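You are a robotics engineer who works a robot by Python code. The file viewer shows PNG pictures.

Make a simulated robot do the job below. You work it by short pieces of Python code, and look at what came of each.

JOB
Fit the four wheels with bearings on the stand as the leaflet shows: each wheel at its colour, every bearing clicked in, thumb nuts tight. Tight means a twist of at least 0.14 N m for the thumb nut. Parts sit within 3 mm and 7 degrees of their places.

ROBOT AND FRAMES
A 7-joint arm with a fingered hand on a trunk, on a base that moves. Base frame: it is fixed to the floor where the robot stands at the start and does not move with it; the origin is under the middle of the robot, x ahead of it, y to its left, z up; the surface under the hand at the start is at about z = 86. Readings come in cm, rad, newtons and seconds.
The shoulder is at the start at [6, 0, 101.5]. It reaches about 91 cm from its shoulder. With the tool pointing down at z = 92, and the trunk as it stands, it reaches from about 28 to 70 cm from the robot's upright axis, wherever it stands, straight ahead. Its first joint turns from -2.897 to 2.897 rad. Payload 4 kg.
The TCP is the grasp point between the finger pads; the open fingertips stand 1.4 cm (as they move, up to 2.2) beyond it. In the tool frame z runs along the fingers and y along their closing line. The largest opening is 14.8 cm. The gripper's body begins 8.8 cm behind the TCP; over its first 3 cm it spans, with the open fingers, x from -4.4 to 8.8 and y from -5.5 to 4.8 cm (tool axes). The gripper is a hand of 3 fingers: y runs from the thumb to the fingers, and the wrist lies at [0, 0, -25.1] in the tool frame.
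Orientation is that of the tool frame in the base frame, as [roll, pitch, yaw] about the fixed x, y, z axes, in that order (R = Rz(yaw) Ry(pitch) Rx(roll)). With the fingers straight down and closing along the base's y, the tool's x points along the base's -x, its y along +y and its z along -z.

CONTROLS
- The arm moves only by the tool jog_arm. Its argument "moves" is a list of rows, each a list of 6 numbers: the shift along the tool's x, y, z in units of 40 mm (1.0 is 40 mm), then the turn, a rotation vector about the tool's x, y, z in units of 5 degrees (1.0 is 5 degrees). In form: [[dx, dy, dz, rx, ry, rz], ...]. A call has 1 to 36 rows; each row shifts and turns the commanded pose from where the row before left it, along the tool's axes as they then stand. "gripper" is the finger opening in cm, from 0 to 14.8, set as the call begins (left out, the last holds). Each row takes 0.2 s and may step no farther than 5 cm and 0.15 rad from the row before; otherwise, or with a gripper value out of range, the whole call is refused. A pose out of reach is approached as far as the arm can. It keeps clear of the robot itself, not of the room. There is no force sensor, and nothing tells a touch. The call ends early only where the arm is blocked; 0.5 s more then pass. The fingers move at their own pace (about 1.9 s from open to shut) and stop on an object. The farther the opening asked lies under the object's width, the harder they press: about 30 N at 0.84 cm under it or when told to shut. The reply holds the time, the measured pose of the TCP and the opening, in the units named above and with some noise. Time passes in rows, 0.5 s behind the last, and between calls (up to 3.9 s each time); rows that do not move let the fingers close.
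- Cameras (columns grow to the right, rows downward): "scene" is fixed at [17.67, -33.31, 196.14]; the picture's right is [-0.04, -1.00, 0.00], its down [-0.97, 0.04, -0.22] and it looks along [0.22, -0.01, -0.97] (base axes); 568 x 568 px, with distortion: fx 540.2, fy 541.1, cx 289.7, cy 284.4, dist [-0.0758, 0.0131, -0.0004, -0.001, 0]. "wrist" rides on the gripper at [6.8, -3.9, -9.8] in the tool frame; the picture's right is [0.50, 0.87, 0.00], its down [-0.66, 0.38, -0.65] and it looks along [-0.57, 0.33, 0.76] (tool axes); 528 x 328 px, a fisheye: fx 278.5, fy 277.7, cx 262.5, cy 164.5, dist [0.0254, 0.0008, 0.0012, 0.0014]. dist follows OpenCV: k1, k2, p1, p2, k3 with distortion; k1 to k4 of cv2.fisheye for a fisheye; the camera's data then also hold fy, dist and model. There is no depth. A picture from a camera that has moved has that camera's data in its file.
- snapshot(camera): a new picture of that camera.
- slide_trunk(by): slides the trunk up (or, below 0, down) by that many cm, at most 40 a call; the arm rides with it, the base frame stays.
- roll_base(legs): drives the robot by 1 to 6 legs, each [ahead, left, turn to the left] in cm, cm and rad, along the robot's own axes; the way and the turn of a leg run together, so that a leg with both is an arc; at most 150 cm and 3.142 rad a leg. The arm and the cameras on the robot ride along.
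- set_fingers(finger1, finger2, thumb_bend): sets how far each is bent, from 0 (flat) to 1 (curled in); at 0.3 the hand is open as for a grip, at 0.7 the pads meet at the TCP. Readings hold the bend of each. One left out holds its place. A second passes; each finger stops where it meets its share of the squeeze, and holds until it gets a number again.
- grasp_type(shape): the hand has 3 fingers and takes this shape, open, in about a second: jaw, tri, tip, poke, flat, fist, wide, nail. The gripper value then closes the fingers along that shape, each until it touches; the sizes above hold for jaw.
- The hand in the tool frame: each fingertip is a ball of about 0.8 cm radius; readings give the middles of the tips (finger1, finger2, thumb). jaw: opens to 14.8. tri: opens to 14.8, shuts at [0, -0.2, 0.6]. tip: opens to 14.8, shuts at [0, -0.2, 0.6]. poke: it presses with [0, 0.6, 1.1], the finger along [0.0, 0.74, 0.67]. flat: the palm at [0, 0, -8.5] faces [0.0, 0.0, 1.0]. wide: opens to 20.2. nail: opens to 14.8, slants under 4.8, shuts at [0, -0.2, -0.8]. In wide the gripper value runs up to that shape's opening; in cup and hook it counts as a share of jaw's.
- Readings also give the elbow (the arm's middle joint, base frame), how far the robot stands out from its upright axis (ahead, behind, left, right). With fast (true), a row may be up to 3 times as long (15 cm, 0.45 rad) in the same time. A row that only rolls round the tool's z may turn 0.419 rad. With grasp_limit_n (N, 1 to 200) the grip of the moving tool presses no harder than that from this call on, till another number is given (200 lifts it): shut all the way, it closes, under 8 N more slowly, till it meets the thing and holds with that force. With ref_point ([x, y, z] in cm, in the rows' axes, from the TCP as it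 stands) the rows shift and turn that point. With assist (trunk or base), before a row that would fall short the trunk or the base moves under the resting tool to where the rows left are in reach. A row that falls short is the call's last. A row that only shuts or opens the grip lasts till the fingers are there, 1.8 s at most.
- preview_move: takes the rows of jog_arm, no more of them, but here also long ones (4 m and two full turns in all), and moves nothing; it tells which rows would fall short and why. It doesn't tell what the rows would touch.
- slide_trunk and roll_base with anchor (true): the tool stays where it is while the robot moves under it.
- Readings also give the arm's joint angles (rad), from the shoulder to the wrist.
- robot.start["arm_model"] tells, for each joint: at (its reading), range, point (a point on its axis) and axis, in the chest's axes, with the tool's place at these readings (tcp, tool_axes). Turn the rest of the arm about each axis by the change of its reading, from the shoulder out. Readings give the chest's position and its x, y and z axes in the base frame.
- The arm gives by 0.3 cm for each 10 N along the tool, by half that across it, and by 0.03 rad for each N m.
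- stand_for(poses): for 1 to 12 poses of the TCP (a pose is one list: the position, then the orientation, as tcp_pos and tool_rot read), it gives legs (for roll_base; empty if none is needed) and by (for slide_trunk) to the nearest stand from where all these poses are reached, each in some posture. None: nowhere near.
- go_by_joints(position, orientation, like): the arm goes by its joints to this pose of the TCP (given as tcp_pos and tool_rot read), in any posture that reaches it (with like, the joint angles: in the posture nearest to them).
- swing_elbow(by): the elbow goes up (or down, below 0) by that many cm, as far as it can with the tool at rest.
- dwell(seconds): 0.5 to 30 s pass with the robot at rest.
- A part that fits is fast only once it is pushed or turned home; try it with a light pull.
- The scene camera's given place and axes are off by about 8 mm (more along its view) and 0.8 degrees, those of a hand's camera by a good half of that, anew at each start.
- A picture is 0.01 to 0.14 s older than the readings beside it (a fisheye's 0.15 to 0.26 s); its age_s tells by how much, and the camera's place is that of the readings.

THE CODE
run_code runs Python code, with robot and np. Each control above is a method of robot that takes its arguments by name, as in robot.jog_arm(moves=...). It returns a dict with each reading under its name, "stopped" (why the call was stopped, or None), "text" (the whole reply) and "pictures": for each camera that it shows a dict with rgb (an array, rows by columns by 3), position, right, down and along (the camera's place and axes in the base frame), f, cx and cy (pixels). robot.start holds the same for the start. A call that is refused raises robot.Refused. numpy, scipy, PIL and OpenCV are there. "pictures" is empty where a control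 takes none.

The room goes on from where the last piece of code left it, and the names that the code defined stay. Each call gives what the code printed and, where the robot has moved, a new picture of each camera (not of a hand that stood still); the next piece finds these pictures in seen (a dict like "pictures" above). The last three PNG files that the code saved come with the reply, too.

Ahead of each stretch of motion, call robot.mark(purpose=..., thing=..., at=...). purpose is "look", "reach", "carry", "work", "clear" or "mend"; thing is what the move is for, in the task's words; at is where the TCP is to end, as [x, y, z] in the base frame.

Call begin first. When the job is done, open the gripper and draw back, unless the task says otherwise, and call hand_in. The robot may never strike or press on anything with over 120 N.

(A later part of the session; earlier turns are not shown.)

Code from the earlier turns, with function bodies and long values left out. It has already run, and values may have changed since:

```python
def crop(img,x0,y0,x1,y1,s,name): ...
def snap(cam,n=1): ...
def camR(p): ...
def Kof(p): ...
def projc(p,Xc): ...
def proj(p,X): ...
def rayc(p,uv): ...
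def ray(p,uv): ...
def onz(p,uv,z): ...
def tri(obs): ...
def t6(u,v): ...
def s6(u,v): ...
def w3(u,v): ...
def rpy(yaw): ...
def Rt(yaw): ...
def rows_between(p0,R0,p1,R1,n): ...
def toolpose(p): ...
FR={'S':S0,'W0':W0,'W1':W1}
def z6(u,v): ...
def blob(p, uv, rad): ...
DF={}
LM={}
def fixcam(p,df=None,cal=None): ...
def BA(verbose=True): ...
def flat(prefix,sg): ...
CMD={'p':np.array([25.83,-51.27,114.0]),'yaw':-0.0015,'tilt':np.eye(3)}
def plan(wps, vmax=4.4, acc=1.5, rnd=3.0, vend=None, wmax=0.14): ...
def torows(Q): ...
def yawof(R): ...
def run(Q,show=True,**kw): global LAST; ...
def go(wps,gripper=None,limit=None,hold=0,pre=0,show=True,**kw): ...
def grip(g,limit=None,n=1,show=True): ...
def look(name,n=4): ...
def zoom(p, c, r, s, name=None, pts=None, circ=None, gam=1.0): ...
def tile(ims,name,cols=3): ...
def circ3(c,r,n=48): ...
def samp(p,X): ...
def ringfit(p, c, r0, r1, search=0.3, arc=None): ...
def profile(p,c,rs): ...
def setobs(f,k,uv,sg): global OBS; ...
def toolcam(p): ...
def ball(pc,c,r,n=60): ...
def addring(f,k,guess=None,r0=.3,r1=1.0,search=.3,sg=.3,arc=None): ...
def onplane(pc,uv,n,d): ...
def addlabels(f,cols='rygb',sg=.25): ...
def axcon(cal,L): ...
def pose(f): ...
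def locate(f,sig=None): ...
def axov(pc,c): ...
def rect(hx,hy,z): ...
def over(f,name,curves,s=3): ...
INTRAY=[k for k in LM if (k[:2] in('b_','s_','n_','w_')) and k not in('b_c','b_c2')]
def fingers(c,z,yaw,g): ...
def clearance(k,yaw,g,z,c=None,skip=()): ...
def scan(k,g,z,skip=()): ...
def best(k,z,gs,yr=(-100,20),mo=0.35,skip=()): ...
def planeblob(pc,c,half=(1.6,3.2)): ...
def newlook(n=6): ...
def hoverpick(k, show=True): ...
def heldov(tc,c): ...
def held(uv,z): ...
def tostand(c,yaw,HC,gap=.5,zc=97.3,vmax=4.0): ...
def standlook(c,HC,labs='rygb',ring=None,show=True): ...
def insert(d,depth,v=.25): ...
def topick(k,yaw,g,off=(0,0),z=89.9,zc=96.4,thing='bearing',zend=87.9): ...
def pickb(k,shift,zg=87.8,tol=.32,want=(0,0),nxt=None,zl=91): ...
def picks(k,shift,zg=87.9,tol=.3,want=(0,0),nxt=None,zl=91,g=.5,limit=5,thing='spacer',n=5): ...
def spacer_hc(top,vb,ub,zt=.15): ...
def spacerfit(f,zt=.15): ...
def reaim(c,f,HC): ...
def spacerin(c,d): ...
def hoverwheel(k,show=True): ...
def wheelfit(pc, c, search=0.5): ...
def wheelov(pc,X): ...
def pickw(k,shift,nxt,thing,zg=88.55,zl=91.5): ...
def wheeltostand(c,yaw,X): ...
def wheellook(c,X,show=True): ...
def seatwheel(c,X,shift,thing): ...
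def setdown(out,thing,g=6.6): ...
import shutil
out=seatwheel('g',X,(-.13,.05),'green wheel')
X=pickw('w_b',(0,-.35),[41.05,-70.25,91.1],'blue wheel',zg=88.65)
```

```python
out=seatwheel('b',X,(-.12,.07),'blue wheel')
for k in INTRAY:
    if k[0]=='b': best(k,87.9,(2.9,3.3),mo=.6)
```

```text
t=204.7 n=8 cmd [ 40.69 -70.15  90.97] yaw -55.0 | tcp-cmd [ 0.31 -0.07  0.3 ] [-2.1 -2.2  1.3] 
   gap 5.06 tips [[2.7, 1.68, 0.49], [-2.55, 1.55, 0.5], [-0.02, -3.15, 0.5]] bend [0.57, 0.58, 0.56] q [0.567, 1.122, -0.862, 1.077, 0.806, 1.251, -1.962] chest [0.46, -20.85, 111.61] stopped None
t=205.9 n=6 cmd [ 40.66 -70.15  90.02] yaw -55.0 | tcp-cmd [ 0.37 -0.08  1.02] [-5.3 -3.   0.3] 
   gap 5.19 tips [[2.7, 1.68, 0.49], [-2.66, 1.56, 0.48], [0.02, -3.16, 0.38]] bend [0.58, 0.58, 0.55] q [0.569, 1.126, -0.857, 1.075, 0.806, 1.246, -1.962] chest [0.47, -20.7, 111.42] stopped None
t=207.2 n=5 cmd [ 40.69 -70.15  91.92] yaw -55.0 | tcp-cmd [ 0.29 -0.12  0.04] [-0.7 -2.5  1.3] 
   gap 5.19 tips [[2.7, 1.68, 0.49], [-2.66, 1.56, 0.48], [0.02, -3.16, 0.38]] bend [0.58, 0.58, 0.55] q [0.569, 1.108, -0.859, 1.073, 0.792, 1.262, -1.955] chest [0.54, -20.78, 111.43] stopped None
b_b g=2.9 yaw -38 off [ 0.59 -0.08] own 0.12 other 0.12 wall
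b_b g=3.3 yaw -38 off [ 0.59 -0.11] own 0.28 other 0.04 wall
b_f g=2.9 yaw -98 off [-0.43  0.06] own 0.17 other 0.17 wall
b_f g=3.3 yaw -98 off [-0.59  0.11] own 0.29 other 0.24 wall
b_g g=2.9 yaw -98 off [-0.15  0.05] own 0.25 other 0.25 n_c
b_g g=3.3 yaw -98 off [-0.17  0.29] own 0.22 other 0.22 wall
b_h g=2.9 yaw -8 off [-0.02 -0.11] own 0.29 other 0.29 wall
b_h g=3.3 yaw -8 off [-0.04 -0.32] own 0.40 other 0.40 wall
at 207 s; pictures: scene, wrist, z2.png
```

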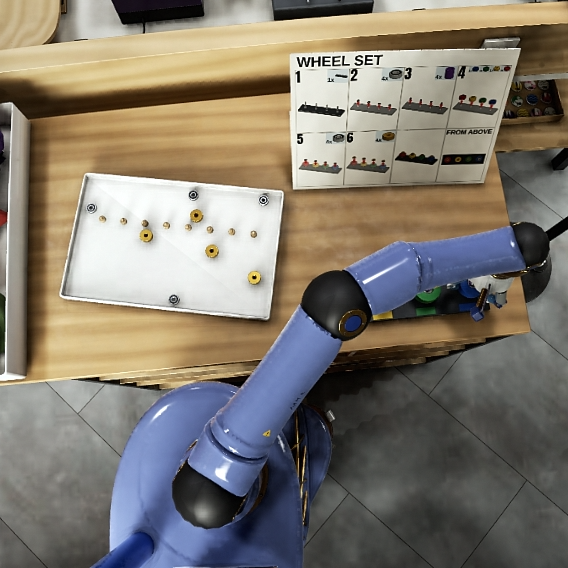

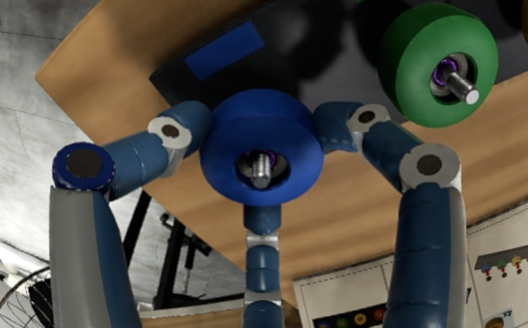

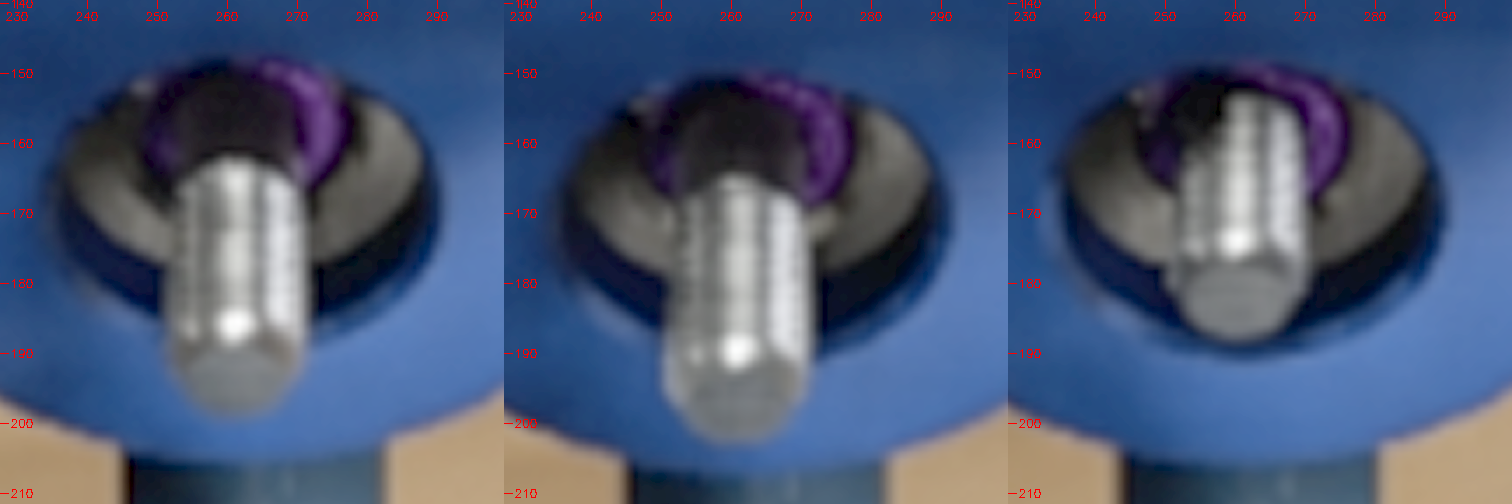

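```python
setdown(out,'blue wheel',6.4)
OFF=np.array([.15,0,0])
p=CMD['p']; robot.mark(purpose='reach',thing='bearing',at=[61.5,8.3,87.9])
r=go([(p[0],p[1],95.6,CMD['yaw'],2.5)],vend=1.5,show=False)
def topick2(k,yaw,g,off=(0,0),z=89.9,zc=96.2):
    b=LM[k]+np.r_[off,0]-OFF; p=CMD['p']; dv=b[:2]-p[:2]; L=np.linalg.norm(dv); m=p[:2]+dv/L*max(L*.6,min(L*.9,(abs(p[1]+43.3)+8)*L/abs(dv[1])))
    return go([(m[0],m[1],zc,CMD['yaw']+(yaw-CMD['yaw'])*.8),(b[0],b[1],z+2.5,yaw),(b[0],b[1],z,yaw,1.2)],gripper=g,hold=2,vmax=4.3,acc=1.2,rnd=[4,1.5])
r=topick2('b_h',np.radians(-8),3.15,(0,-.2))
d=hoverpick('b_h')
```

```text
t=208.1 n=3 cmd [ 40.69 -70.15  90.82] yaw -55.0 | tcp-cmd [ 0.31 -0.03  0.22] [-1.  -3.8  1.3] 
   gap 5.18 tips [[2.7, 1.68, 0.49], [-2.66, 1.56, 0.48], [0.02, -3.16, 0.38]] bend [0.58, 0.58, 0.55] q [0.571, 1.119, -0.85, 1.079, 0.796, 1.244, -1.958] chest [0.51, -20.75, 111.44] stopped None
t=209.5 n=2 cmd [ 40.69 -70.15  90.82] yaw -55.0 | tcp-cmd [ 0.38 -0.09  0.05] [-0.1 -3.3  1.3] 
   gap 6.44 tips [[3.49, 1.99, 0.4], [-3.47, 2.01, 0.64], [0.03, -4.06, 0.55]] bend [0.53, 0.53, 0.53] q [0.571, 1.122, -0.848, 1.079, 0.796, 1.243, -1.958] chest [0.54, -20.78, 111.43] stopped None
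t=215.8 n=25 cmd [61.41  8.31 89.9 ] yaw -8.0 | tcp-cmd [ 0.02 -0.15 -0.11] [2.1 3.7 1. ] 
   gap 3.2 tips [[2.04, 1.18, 0.6], [-2.05, 1.13, 0.64], [0.07, -2.4, 0.6]] bend [0.61, 0.62, 0.61] q [-0.766, 1.145, -0.674, 0.935, 0.649, 1.239, -1.23] chest [0.53, -20.75, 111.47] stopped None
W103 b_h seen at [61.52   8.554 87.176] fit 0.34 tool [61.49   8.183 89.757] -cmd [ 0.077 -0.123 -0.143] part-tool [ 0.031  0.371 -2.581]
at 216 s; pictures: scene, wrist, z.png
```

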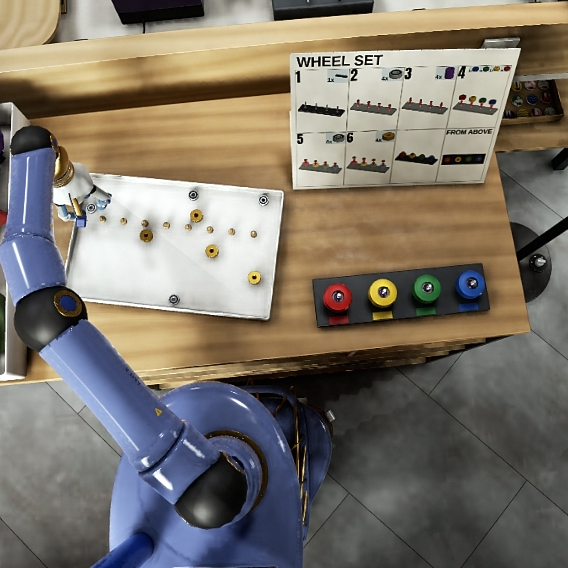

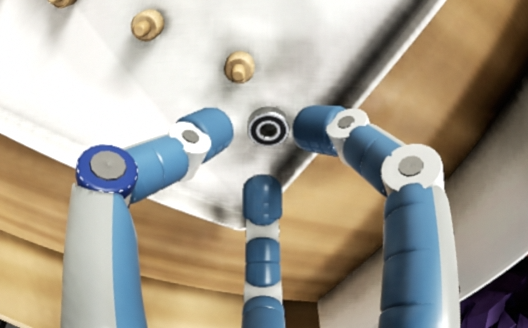

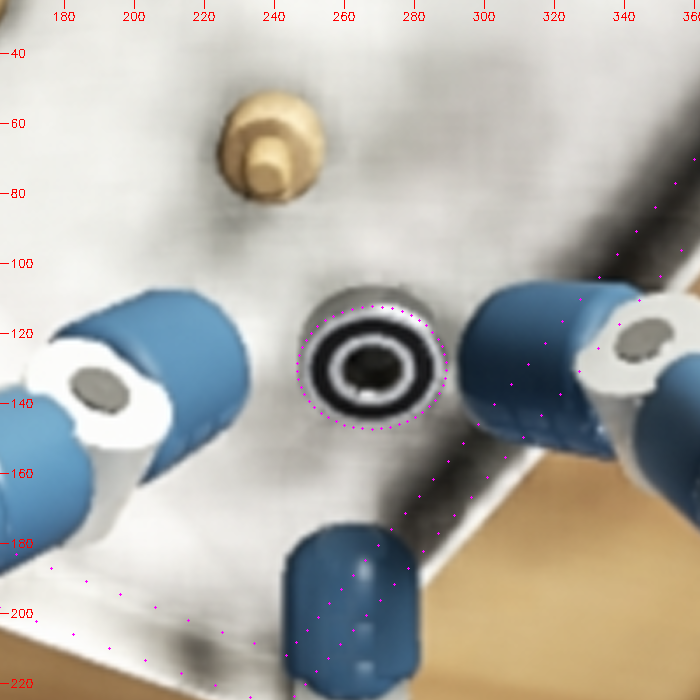

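```python
f=pickb('b_h',(.03,.15),want=(0,.15),nxt=[39.3,-43.3,94.0])
```

```text
t=217.2 n=6 cmd [61.44  8.46 87.8 ] yaw -8.0 | tcp-cmd [0.27 0.07 0.25] [3.8 1.5 1. ] 
   gap 3.22 tips [[2.06, 1.22, 0.6], [-2.05, 1.05, 0.59], [0.02, -2.23, 0.65]] bend [0.62, 0.62, 0.61] q [-0.757, 1.18, -0.658, 0.92, 0.653, 1.213, -1.225] chest [0.52, -20.76, 111.48] stopped None
W104 b_h seen at [61.479  8.445 87.176] fit 0.44 tool [61.7    8.32  87.858] -cmd [ 0.257 -0.135  0.058] part-tool [-0.221  0.125 -0.682]
t=218.7 n=5 cmd [61.44  8.46 87.8 ] yaw -8.0 | tcp-cmd [0.12 0.15 0.31] [7.1 3.  0. ] 
   gap 1.49 tips [[1.52, 0.94, 0.59], [-1.22, 0.65, 0.49], [0.0, -1.29, 0.54]] bend [0.64, 0.67, 0.66] q [-0.757, 1.178, -0.656, 0.922, 0.653, 1.215, -1.225] chest [0.5, -20.75, 111.46] stopped None
t=220.4 n=6 cmd [61.44  8.46 91.  ] yaw -8.0 | tcp-cmd [0.13 0.04 0.07] [-0.3  2.1  2. ] 
   gap 0.02 tips [[0.76, 0.55, 0.56], [-0.79, 0.39, 0.69], [0.03, -0.68, 0.69]] bend [0.69, 0.7, 0.7] q [-0.773, 1.148, -0.705, 0.909, 0.67, 1.272, -1.227] chest [0.64, -20.81, 111.63] stopped None
at 220 s; pictures: scene, wrist, z.png
```

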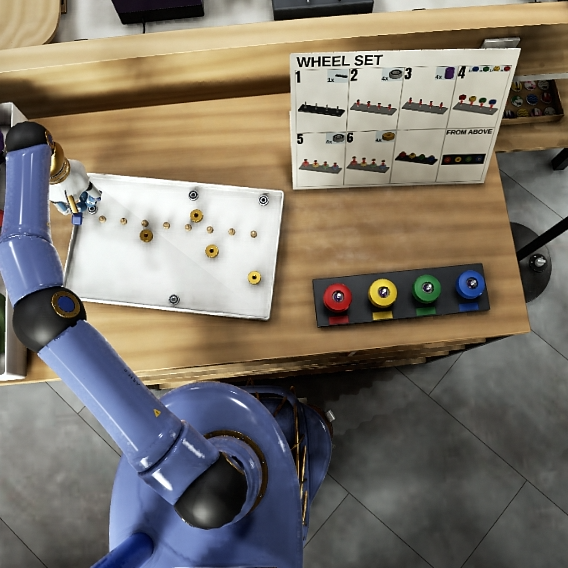

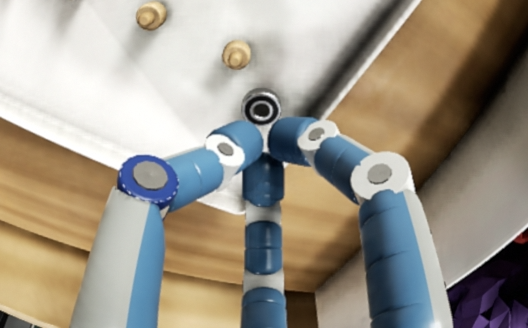

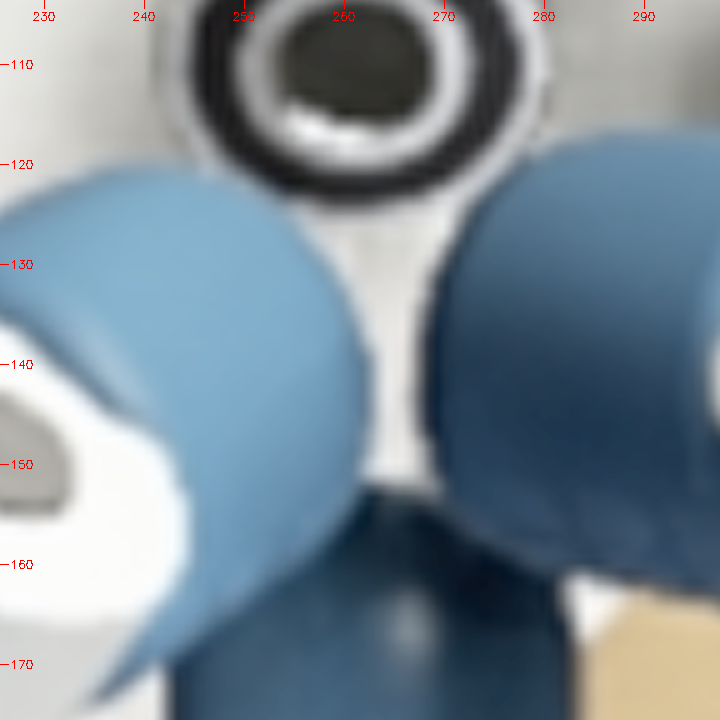

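```python
INTRAY.append('b_h')
pc=fixcam(FR[f]); Xb,uv,c=ringfit(pc,LM['b_h'],.3,1.,.6); t,R=pose(f); print(Xb,Xb-t)
robot.mark(purpose='mend',thing='bearing',at=[float(Xb[0]),float(Xb[1]),87.9])
p=CMD['p']+np.r_[(Xb-t)[:2]+[-.05,-.1],0]
r=go([(p[0],p[1],89.9,CMD['yaw'],.5)],gripper=3.15,hold=2)
LM['b_h']=Xb; d=hoverpick('b_h')
```

```text
[61.308  8.293 87.176] [-0.272 -0.147 -3.848]
t=221.6 n=5 cmd [61.12  8.21 89.9 ] yaw -8.0 | tcp-cmd [ 0.09 -0.13 -0.06] [-0.  4.  2.] 
   gap 3.1 tips [[2.18, 1.23, 0.68], [-2.1, 1.17, 0.57], [0.01, -2.43, 0.61]] bend [0.62, 0.61, 0.62] q [-0.782, 1.145, -0.696, 0.956, 0.672, 1.234, -1.243] chest [0.64, -20.81, 111.63] stopped None
W106 b_h seen at [61.244  8.266 87.176] fit 0.38 tool [61.166  8.119 89.737] -cmd [ 0.045 -0.09  -0.163] part-tool [ 0.078  0.147 -2.561]
at 222 s; pictures: scene, wrist, z.png
```

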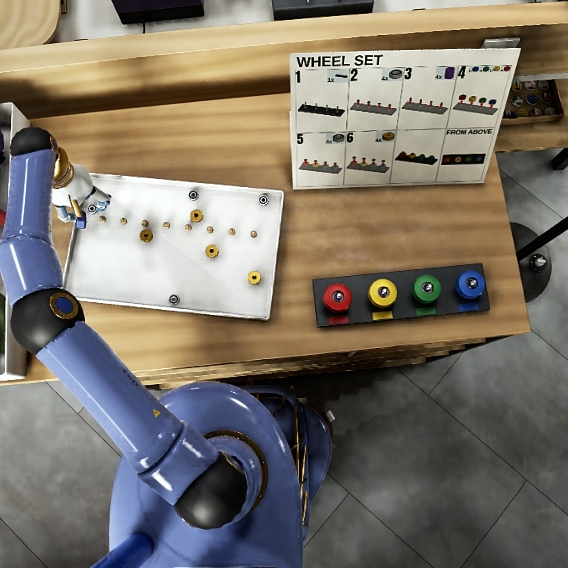

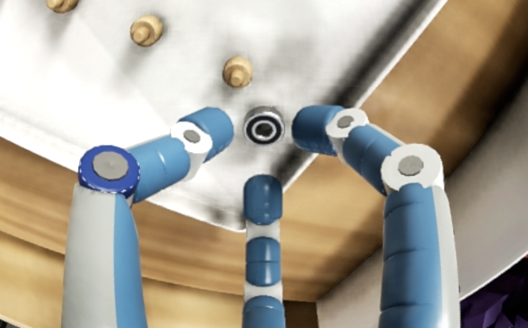

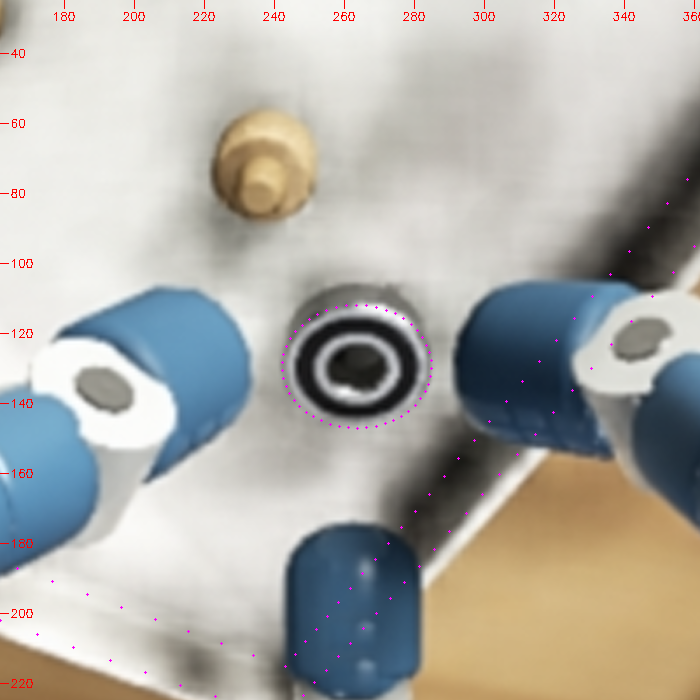

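```python
def pickb(k,shift,zg=87.68,tol=.32,want=(0,0),nxt=None,zl=90.5,limit=8):
    Y=CMD['yaw']; p=CMD['p']+np.r_[shift,0]
    go([(p[0],p[1],CMD['p'][2]-.4,Y,.4),(p[0],p[1],zg,Y,.5)],hold=1,rnd=.2)
    d=hoverpick(k,False)
    if np.hypot(*(d[:2]-want))>tol: print('NOT CENTRED'); return None
    return closeb(k,nxt,zl,limit)
def closeb(k,nxt,zl=90.5,limit=8):
    Y=CMD['yaw']; p=CMD['p'].copy()
    grip(0,limit=limit,n=4); f0=newlook(3)
    robot.mark(purpose='carry',thing='bearing',at=nxt)
    go([(p[0],p[1],88.6,Y,.13),(p[0],p[1],zl,Y,.7)],hold=1,rnd=0)
    f=newlook(8); tile([zoom(FR[x],(262,140),32,10,gam=.7) for x in (f0,f)],'z.png')
    if LAST['finger_gap']>.7: INTRAY.remove(k)
    return f
f=pickb('b_h',(-.05,0),want=(0,.05),nxt=[39.3,-43.3,94.0])
```

```text
t=222.9 n=6 cmd [61.07  8.21 87.68] yaw -8.0 | tcp-cmd [ 0.12 -0.06  0.38] [ 0.3 -2.1  3. ] 
   gap 3.16 tips [[2.18, 1.23, 0.68], [-2.1, 1.17, 0.57], [0.01, -2.43, 0.61]] bend [0.62, 0.61, 0.62] q [-0.778, 1.169, -0.682, 0.965, 0.675, 1.196, -1.246] chest [0.61, -20.83, 111.65] stopped None
W107 b_h seen at [61.237  8.365 87.176] fit 0.45 tool [61.266  8.174 87.869] -cmd [ 0.195 -0.035  0.189] part-tool [-0.028  0.191 -0.693]
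t=224.2 n=4 cmd [61.07  8.21 87.68] yaw -8.0 | tcp-cmd [ 0.25 -0.5   0.53] [-9.2 -3.8 -1. ] 
   gap 1.14 tips [[1.65, 0.85, 0.55], [-1.6, 0.89, 0.58], [0.09, -1.45, 0.77]] bend [0.64, 0.64, 0.68] q [-0.78, 1.171, -0.688, 0.962, 0.667, 1.203, -1.241] chest [0.51, -20.93, 111.76] stopped None
t=227.0 n=12 cmd [61.07  8.21 90.5 ] yaw -8.0 | tcp-cmd [ 0.19 -0.15 -0.11] [ 2.4 -1.3  1. ] 
   gap 0.93 tips [[1.3, 0.58, 0.52], [-1.28, 0.57, 0.35], [-0.02, -0.59, 0.4]] bend [0.67, 0.67, 0.69] q [-0.78, 1.129, -0.686, 0.962, 0.653, 1.234, -1.237] chest [0.56, -20.78, 111.72] stopped None
at 227 s; pictures: scene, wrist, z.png
```

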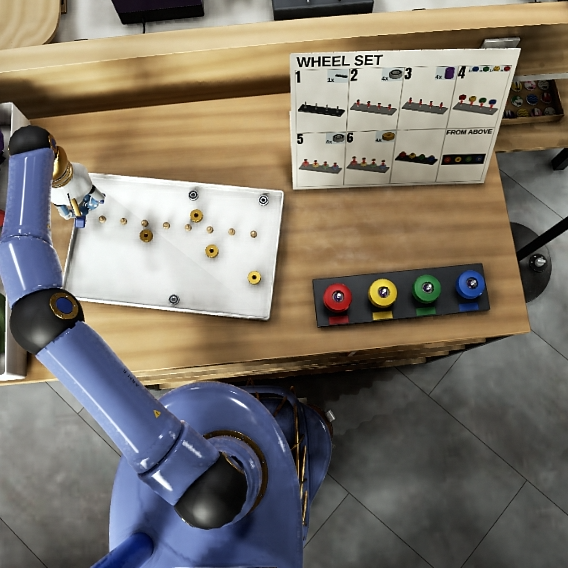

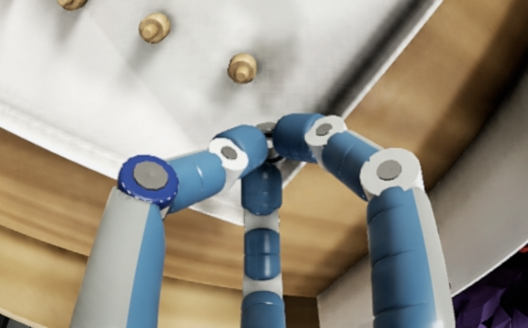

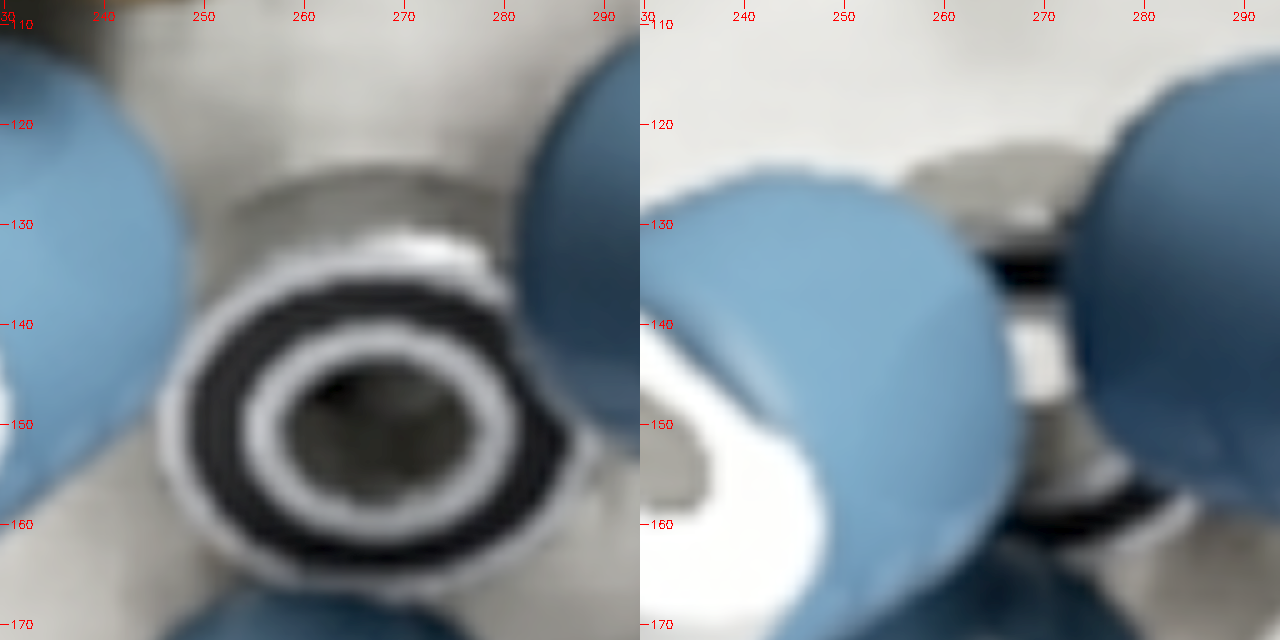

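```python
tc=toolcam(FR[f]); m=held((269.2,143.4),1.42); print(m)
zoom(FR[f],(268,143),30,10,'z0.png',gam=.7,circ=heldov(tc,m-[0,0,.33]))
HC=m+[0,0,.38]
OFFS=np.array([.15,-.05,0.0])
r=tostand('r',np.radians(-45),HC)
def blook(c,HC):
    f,d=standlook(c,HC,show=False); pc=fixcam(FR[f],DF.get(f)); tc=toolcam(FR[f]); a=LM[f'ax_{c}_top']
    zoom(FR[f],(264,135),44,8,'z.png',gam=.55,circ=axov(pc,c)[:1]+[proj(pc,circ3(np.r_[a[:2],91.66],1.15)),proj(tc,circ3(HC-[0,0,.05],1.1))]); return f,d
f,d=blook('r',HC)
```

```text
[0.066 0.389 1.42 ]
t=231.3 n=21 cmd [ 38.92 -43.57  95.45] yaw -45.0 | tcp-cmd [0.23 0.   0.03] [ 2.5 -1.1  1.8] 
   gap 0.93 tips [[1.3, 0.58, 0.52], [-1.28, 0.57, 0.35], [-0.02, -0.59, 0.4]] bend [0.67, 0.67, 0.69] q [-0.197, 0.557, -1.0, 2.039, 0.62, 0.881, -1.941] chest [0.57, -20.74, 111.32] stopped None
skip b 7.54 True
W110 tool [ 39.215 -43.551  95.431] -cmd [ 0.294  0.023 -0.016] tilt [ 2.8 -0.2  3. ] res {'lab_r': [-0.2, 0.0], 'lab_y': [0.5, -0.1], 'lab_g': [-0.2, 0.1]}
axle-part (base) [-0.143 -0.078 -0.485]
at 231 s; pictures: scene, wrist, z0.png, z.png
```

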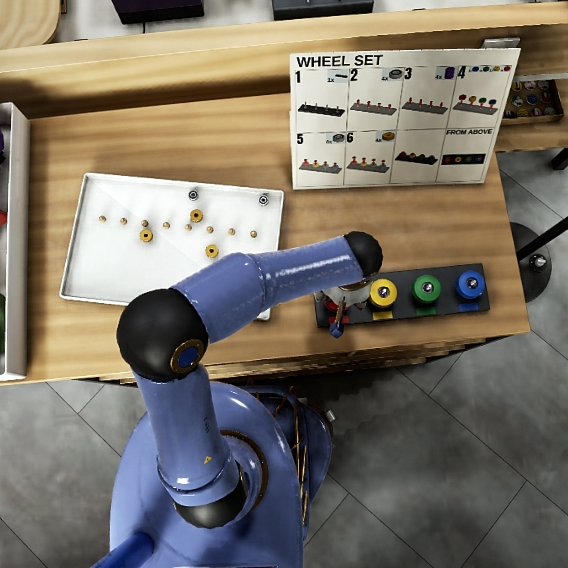

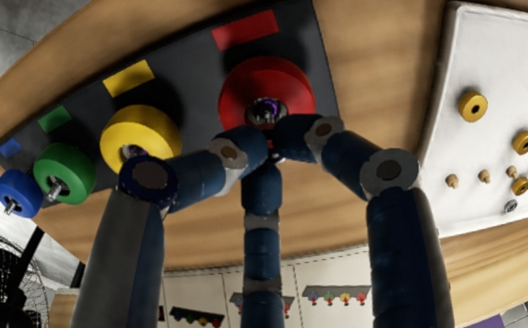

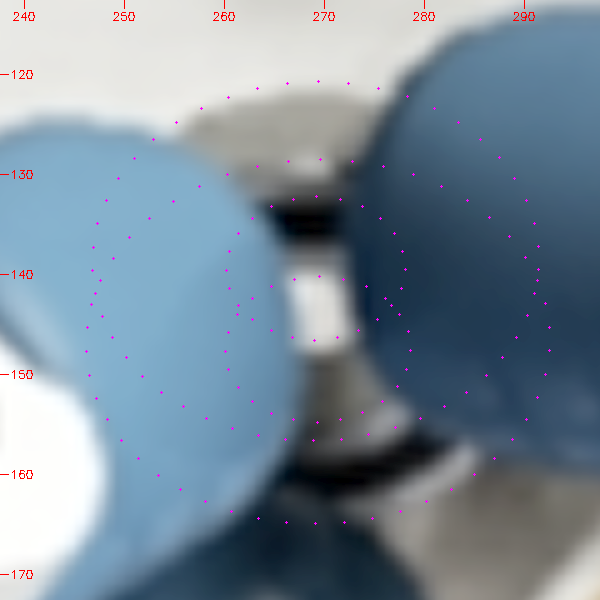

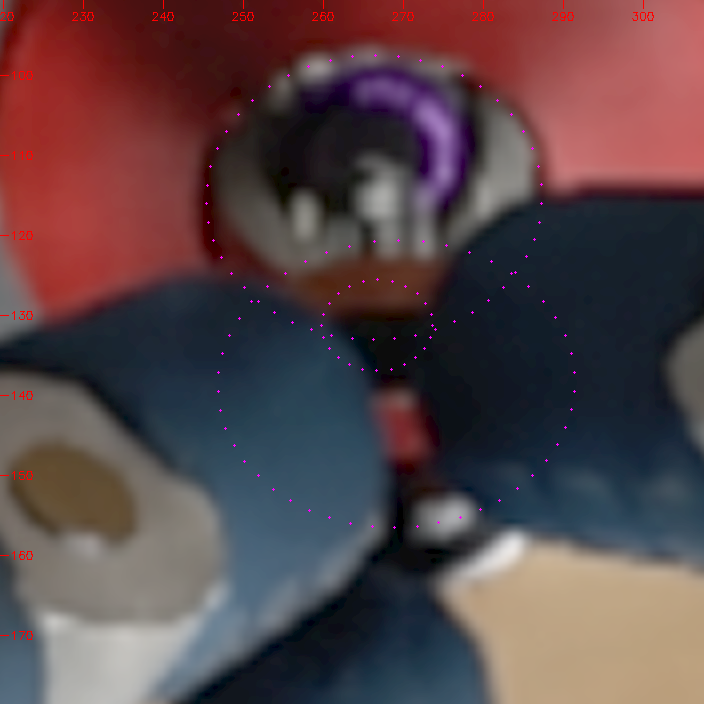

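```python
HC=held((268.5,143.6),1.42)+[0,0,.38]; d=reaim('r',f,HC)
r=insert(d,.8)
f,d=blook('r',HC)
```

```text
d [-0.146 -0.043 -0.485]
t=233.0 n=7 cmd [ 38.77 -43.62  94.16] yaw -45.0 | tcp-cmd [ 0.19 -0.07  0.02] [ 5.4 -1.1  1.8] 
   gap 0.93 tips [[1.3, 0.58, 0.52], [-1.13, 0.72, 0.54], [-0.02, -0.59, 0.4]] bend [0.67, 0.67, 0.69] q [-0.18, 0.592, -0.986, 2.053, 0.667, 0.855, -1.986] chest [0.59, -20.72, 111.6] stopped None
W111 tool [ 39.023 -43.67   94.096] -cmd [ 0.248 -0.054 -0.067] tilt [3.4 0.6 3.3] res {'lab_r': [-0.2, 0.1], 'lab_y': [0.3, -0.1], 'lab_g': [-0.2, 0.1]}
axle-part (base) [0.047 0.076 0.851]
at 233 s; pictures: scene, wrist, z.png
```

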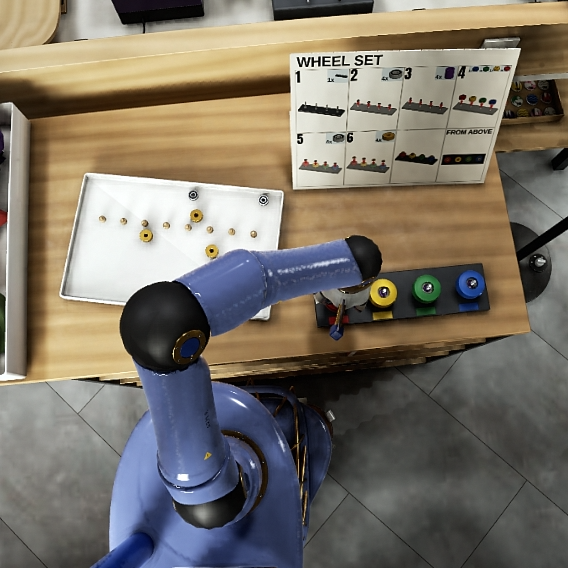

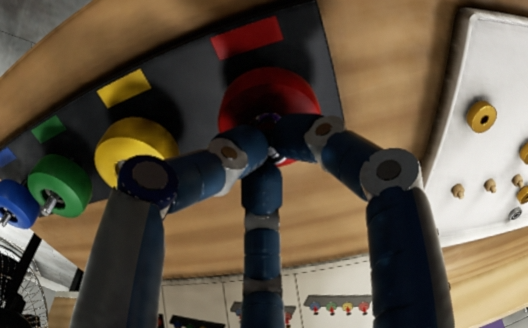

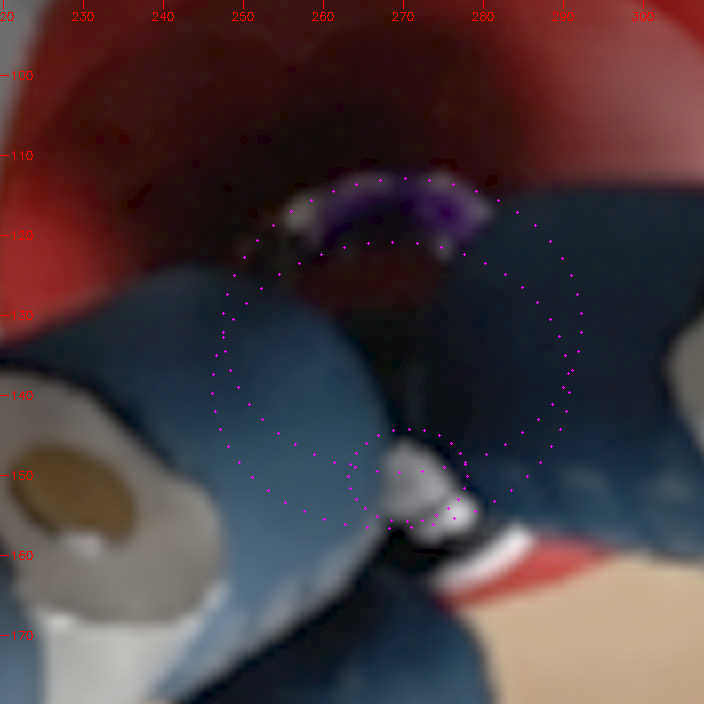

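```python
r=grip(2.5,n=2)
def seatlook(c,show=True,R_=32,s=11):
    f,d=standlook(c,np.zeros(3),show=False); pc=fixcam(FR[f],DF.get(f)); a=LM[f'ax_{c}_top']; t,R=pose(f)
    im=zoom(FR[f],proj(pc,np.r_[a[:2],91.9])[0],R_,s,gam=.55); im2=zoom(FR[f],proj(pc,np.r_[a[:2],91.9])[0],R_,s,gam=.55,circ=axov(pc,c)[:1]+[proj(pc,circ3(np.r_[a[:2],91.66],1.1)),proj(pc,circ3(np.r_[a[:2],91.2],2.7,90))])
    if show: tile([im,im2],'z.png')
    return f,a-t
f,d=seatlook('r'); fA=f
```

```text
t=234.2 n=2 cmd [ 38.77 -43.62  94.16] yaw -45.0 | tcp-cmd [ 0.21 -0.08  0.01] [ 2.5 -1.1  1.8] 
   gap 2.46 tips [[1.83, 1.05, 0.62], [-1.8, 1.09, 0.57], [0.01, -2.0, 0.63]] bend [0.63, 0.63, 0.64] q [-0.18, 0.592, -0.986, 2.053, 0.668, 0.855, -1.986] chest [0.6, -20.75, 111.6] stopped None
W112 tool [ 39.044 -43.747  94.077] -cmd [ 0.27  -0.132 -0.086] tilt [2.2 0.4 2.8] res {'lab_r': [-0.2, 0.1], 'lab_y': [0.2, -0.1], 'lab_g': [-0.1, 0.1]}
axle-part (base) [ 0.255  0.446 -0.93 ]
at 234 s; pictures: scene, wrist, z.png
```

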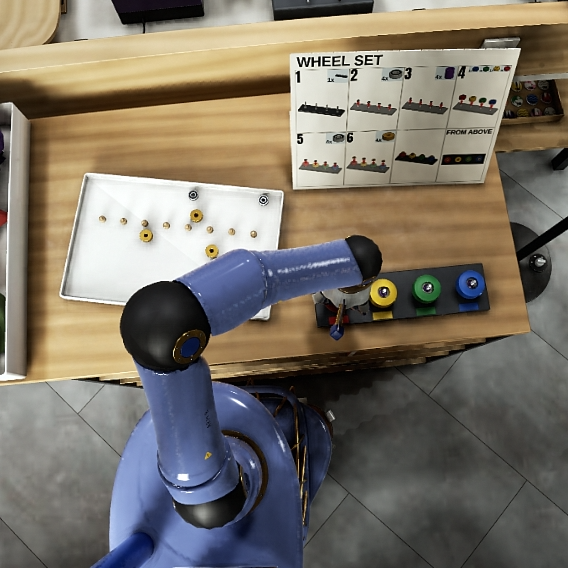

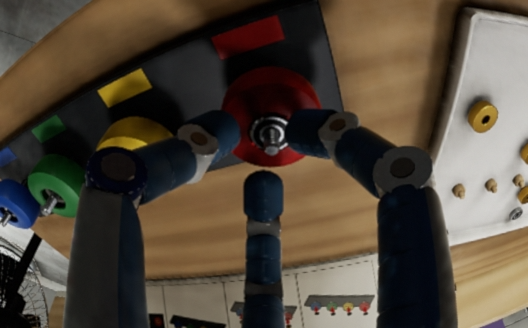

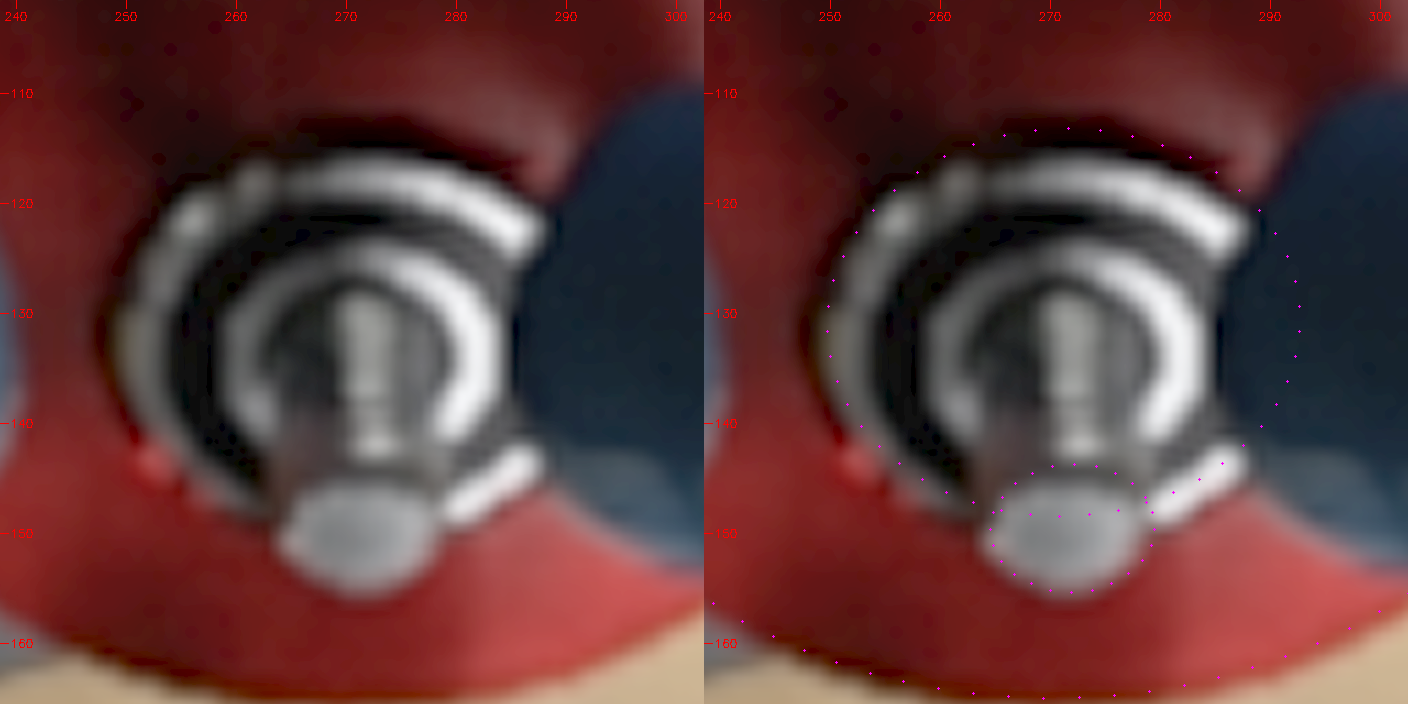

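```python
robot.mark(purpose='work',thing='bearing',at=[39.3,-43.3,93.05])
Y=CMD['yaw']; p=CMD['p']+np.r_[d[:2]-(Rt(Y)@[-.05,.08,0])[:2],0]
r=go([(p[0],p[1],94.0,Y,.3),(p[0],p[1],93.45,Y,.2)],gripper=.5,limit=4,hold=2,rnd=0)
f,d=seatlook('r')
```

```text
t=236.1 n=7 cmd [ 38.94 -43.19  93.45] yaw -45.0 | tcp-cmd [ 0.21 -0.02  0.09] [ 2.5 -1.1  1.8] 
   gap 0.6 tips [[0.77, 0.44, 0.45], [-0.9, 0.51, 0.56], [0.06, -0.98, 0.69]] bend [0.7, 0.69, 0.68] q [-0.18, 0.6, -0.969, 2.061, 0.681, 0.836, -1.984] chest [0.59, -20.75, 111.6] stopped None
W113 tool [ 39.197 -43.308  93.423] -cmd [ 0.26  -0.117 -0.027] tilt [ 4.1 -0.5  3.1] res {'lab_r': [-0.2, -0.0], 'lab_y': [0.3, -0.0], 'lab_g': [-0.0, 0.0]}
axle-part (base) [ 0.102  0.007 -0.275]
at 236 s; pictures: scene, wrist, z.png
```

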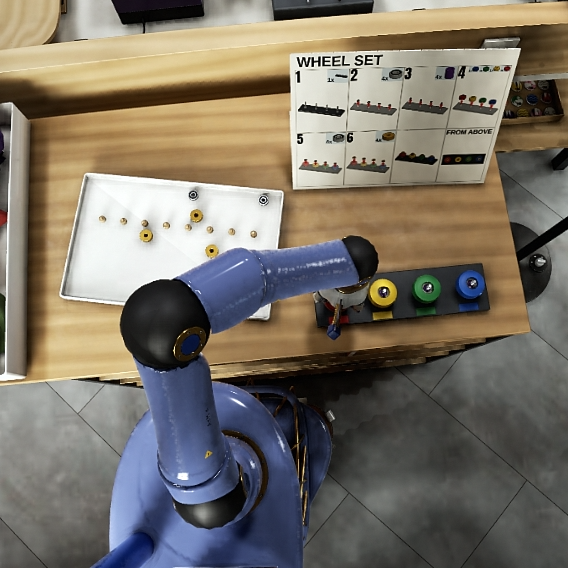

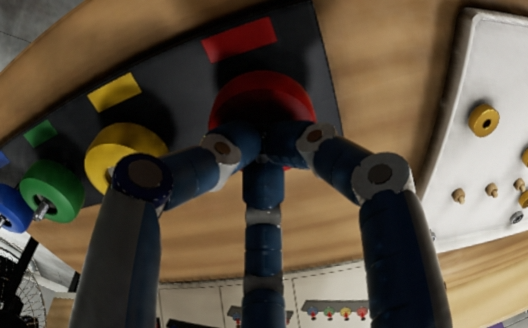

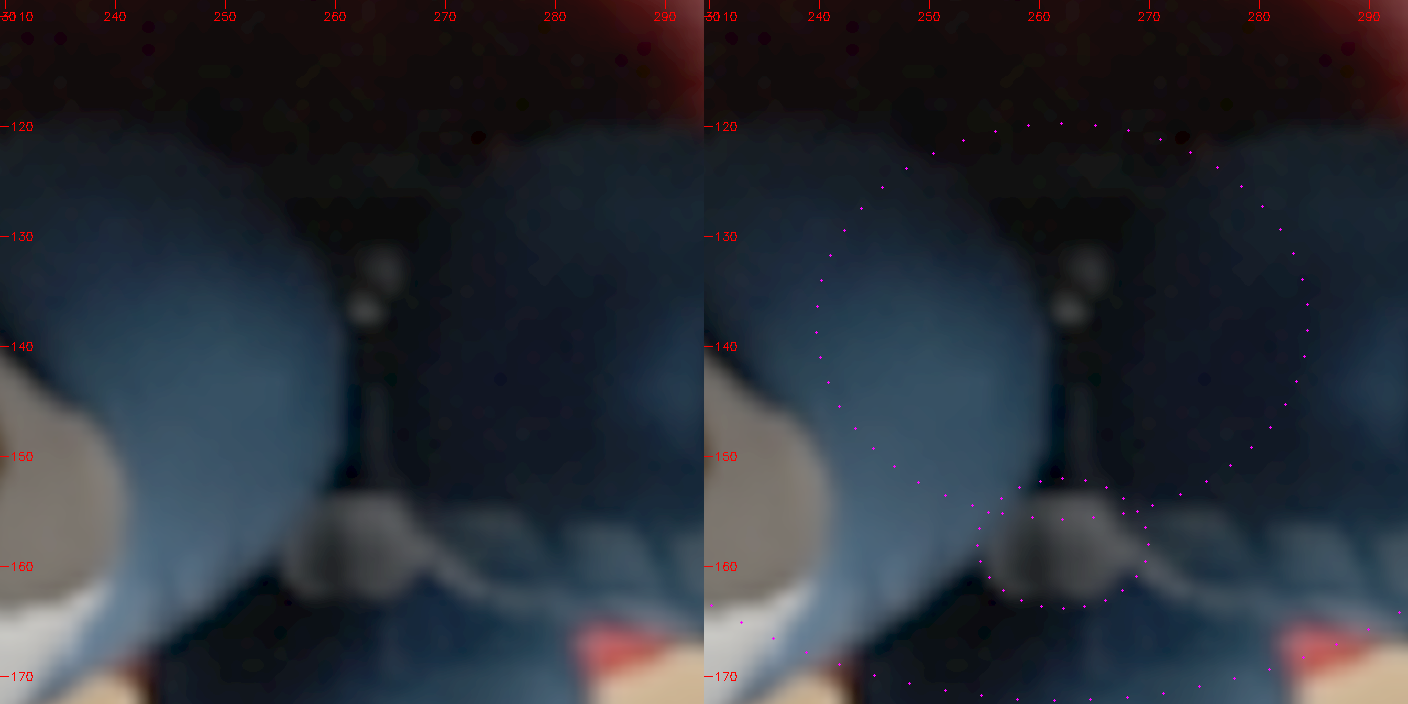

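```python
r=go([(p[0],p[1],92.05,Y,.25)],hold=2)
f,d=seatlook('r',False); fP=f
r=go([(p[0],p[1],93.5,Y,.5)],show=False)
robot.mark(purpose='clear',thing='bearing',at=[39.2,-43.3,96.2])
r=go([(p[0],p[1],94.3,Y,.4)],gripper=3.1,hold=2)
f,d=seatlook('r')
```

```text
t=237.8 n=8 cmd [ 38.94 -43.19  92.05] yaw -45.0 | tcp-cmd [ 0.25 -0.06  1.18] [ 0.4 -7.5  3.8] 
   gap 0.9 tips [[0.76, 0.48, 0.37], [-0.78, 0.45, 0.39], [0.05, -0.89, 0.51]] bend [0.7, 0.7, 0.68] q [-0.164, 0.607, -0.951, 2.059, 0.691, 0.826, -1.993] chest [0.34, -20.69, 111.64] stopped None
W114 tool [ 39.215 -43.344  93.043] -cmd [ 0.277 -0.153  0.993] tilt [ 1.7 -4.1  4.6] res {'lab_r': [-0.2, 0.1], 'lab_y': [0.3, -0.1], 'lab_g': [-0.1, -0.0]}
axle-part (base) [0.085 0.043 0.104]
t=240.2 n=5 cmd [ 38.94 -43.19  94.3 ] yaw -45.0 | tcp-cmd [ 0.17 -0.12  0.1 ] [ 2.5 -2.5  3.8] 
   gap 3.1 tips [[2.03, 1.11, 0.53], [-1.96, 1.09, 0.63], [0.01, -2.29, 0.64]] bend [0.62, 0.62, 0.62] q [-0.187, 0.579, -0.976, 2.054, 0.651, 0.85, -1.962] chest [0.53, -20.81, 111.61] stopped None
W115 tool [ 39.238 -43.306  94.241] -cmd [ 0.301 -0.115 -0.059] tilt [ 2.  -0.3  3. ] res {'lab_r': [-0.2, 0.1], 'lab_y': [0.4, -0.1], 'lab_g': [-0.1, 0.1]}
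axle-part (base) [ 0.061  0.005 -1.094]
at 240 s; pictures: scene, wrist, z.png
```

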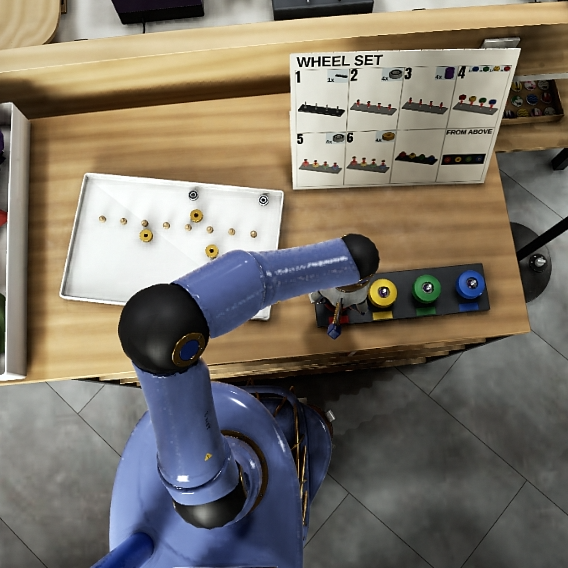

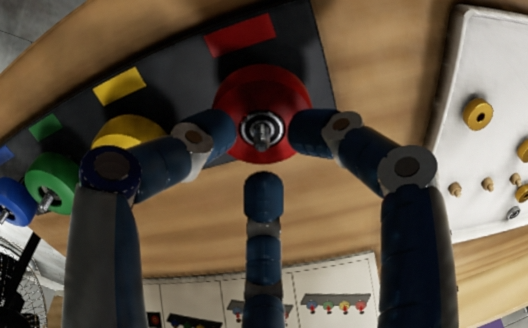

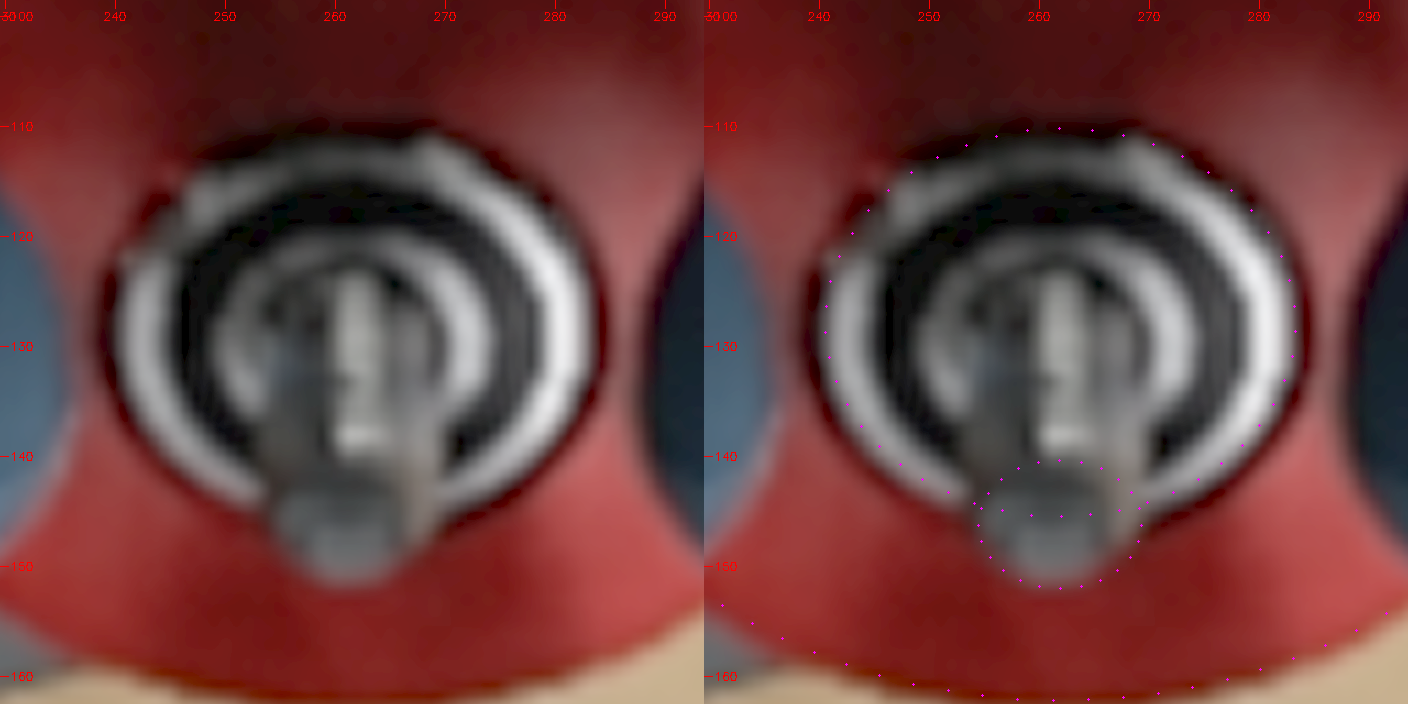

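```python
def heightof(f,c,uv,uvtop):
    # height on the axle's line of a centre seen at uv, tied to the axle's tip seen at uvtop
    pc=fixcam(FR[f],DF.get(f)); a=onz(pc,uvtop,LM[f'ax_{c}_top'][2])[0]; zs=np.arange(88,93,.005); P=proj(pc,np.c_[np.tile(a[:2],(len(zs),1)),zs]); i=np.linalg.norm(P-uv,axis=1).argmin(); return zs[i].round(3),(P[i]-uv).round(1)
def away(f): 
    pc=fixcam(FR[f],DF.get(f)); return np.arctan2(pc['along'][1],pc['along'][0])
def bfit(f,c,z=91.75,r0=.45,r1=1.05):
    pc=fixcam(FR[f],DF.get(f)); a0=away(f); return ringfit(pc,np.r_[LM[f'ax_{c}_top'][:2],z],r0,r1,.24,arc=(a0+.9,a0+2*np.pi-.9))
for x,top in ((fA,(271.5,150.3)),(f,(261.3,146.2))):
    X,uv,c=bfit(x,'r',r1=.95); print(x,uv,c,heightof(x,'r',uv,top))
ims=[]
for x,c,top in (('W54','y',(262,155.2)),('W61','g',(268.2,156.2)),('W68','b',(259,155.4))):
    X,uv,cc=bfit(x,c,89.635,.65,1.1); X2,uv2,c2=bfit(x,c,91.0,.4,.68); print(x,uv,heightof(x,c,uv,top),uv2,heightof(x,c,uv2,top)); ims.append(zoom(FR[x],(263,130),36,7,gam=.6,pts=[uv,uv2,top]))
tile(ims,'z.png')
```

```text
W112 [274.543 133.312] 1.4226452955380098 (np.float64(91.77), array([-3.7,  0.2]))
W115 [261.115 129.42 ] 1.2994599077788036 (np.float64(91.74), array([0.3, 0. ]))
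W54 [258.908 115.66 ] (np.float64(89.705), array([3.3, 0. ])) [258.606 129.133] (np.float64(91.035), array([ 3.5, -0. ]))
W61 [264.521 117.222] (np.float64(89.715), array([ 2.7, -0.1])) [271.27  129.702] (np.float64(90.975), array([-3.7,  0.1]))
W68 [258.825 115.269] (np.float64(89.625), array([0.7, 0. ])) [259.699 128.742] (np.float64(90.965), array([-0.3, -0. ]))
at 240 s; pictures: z.png
```

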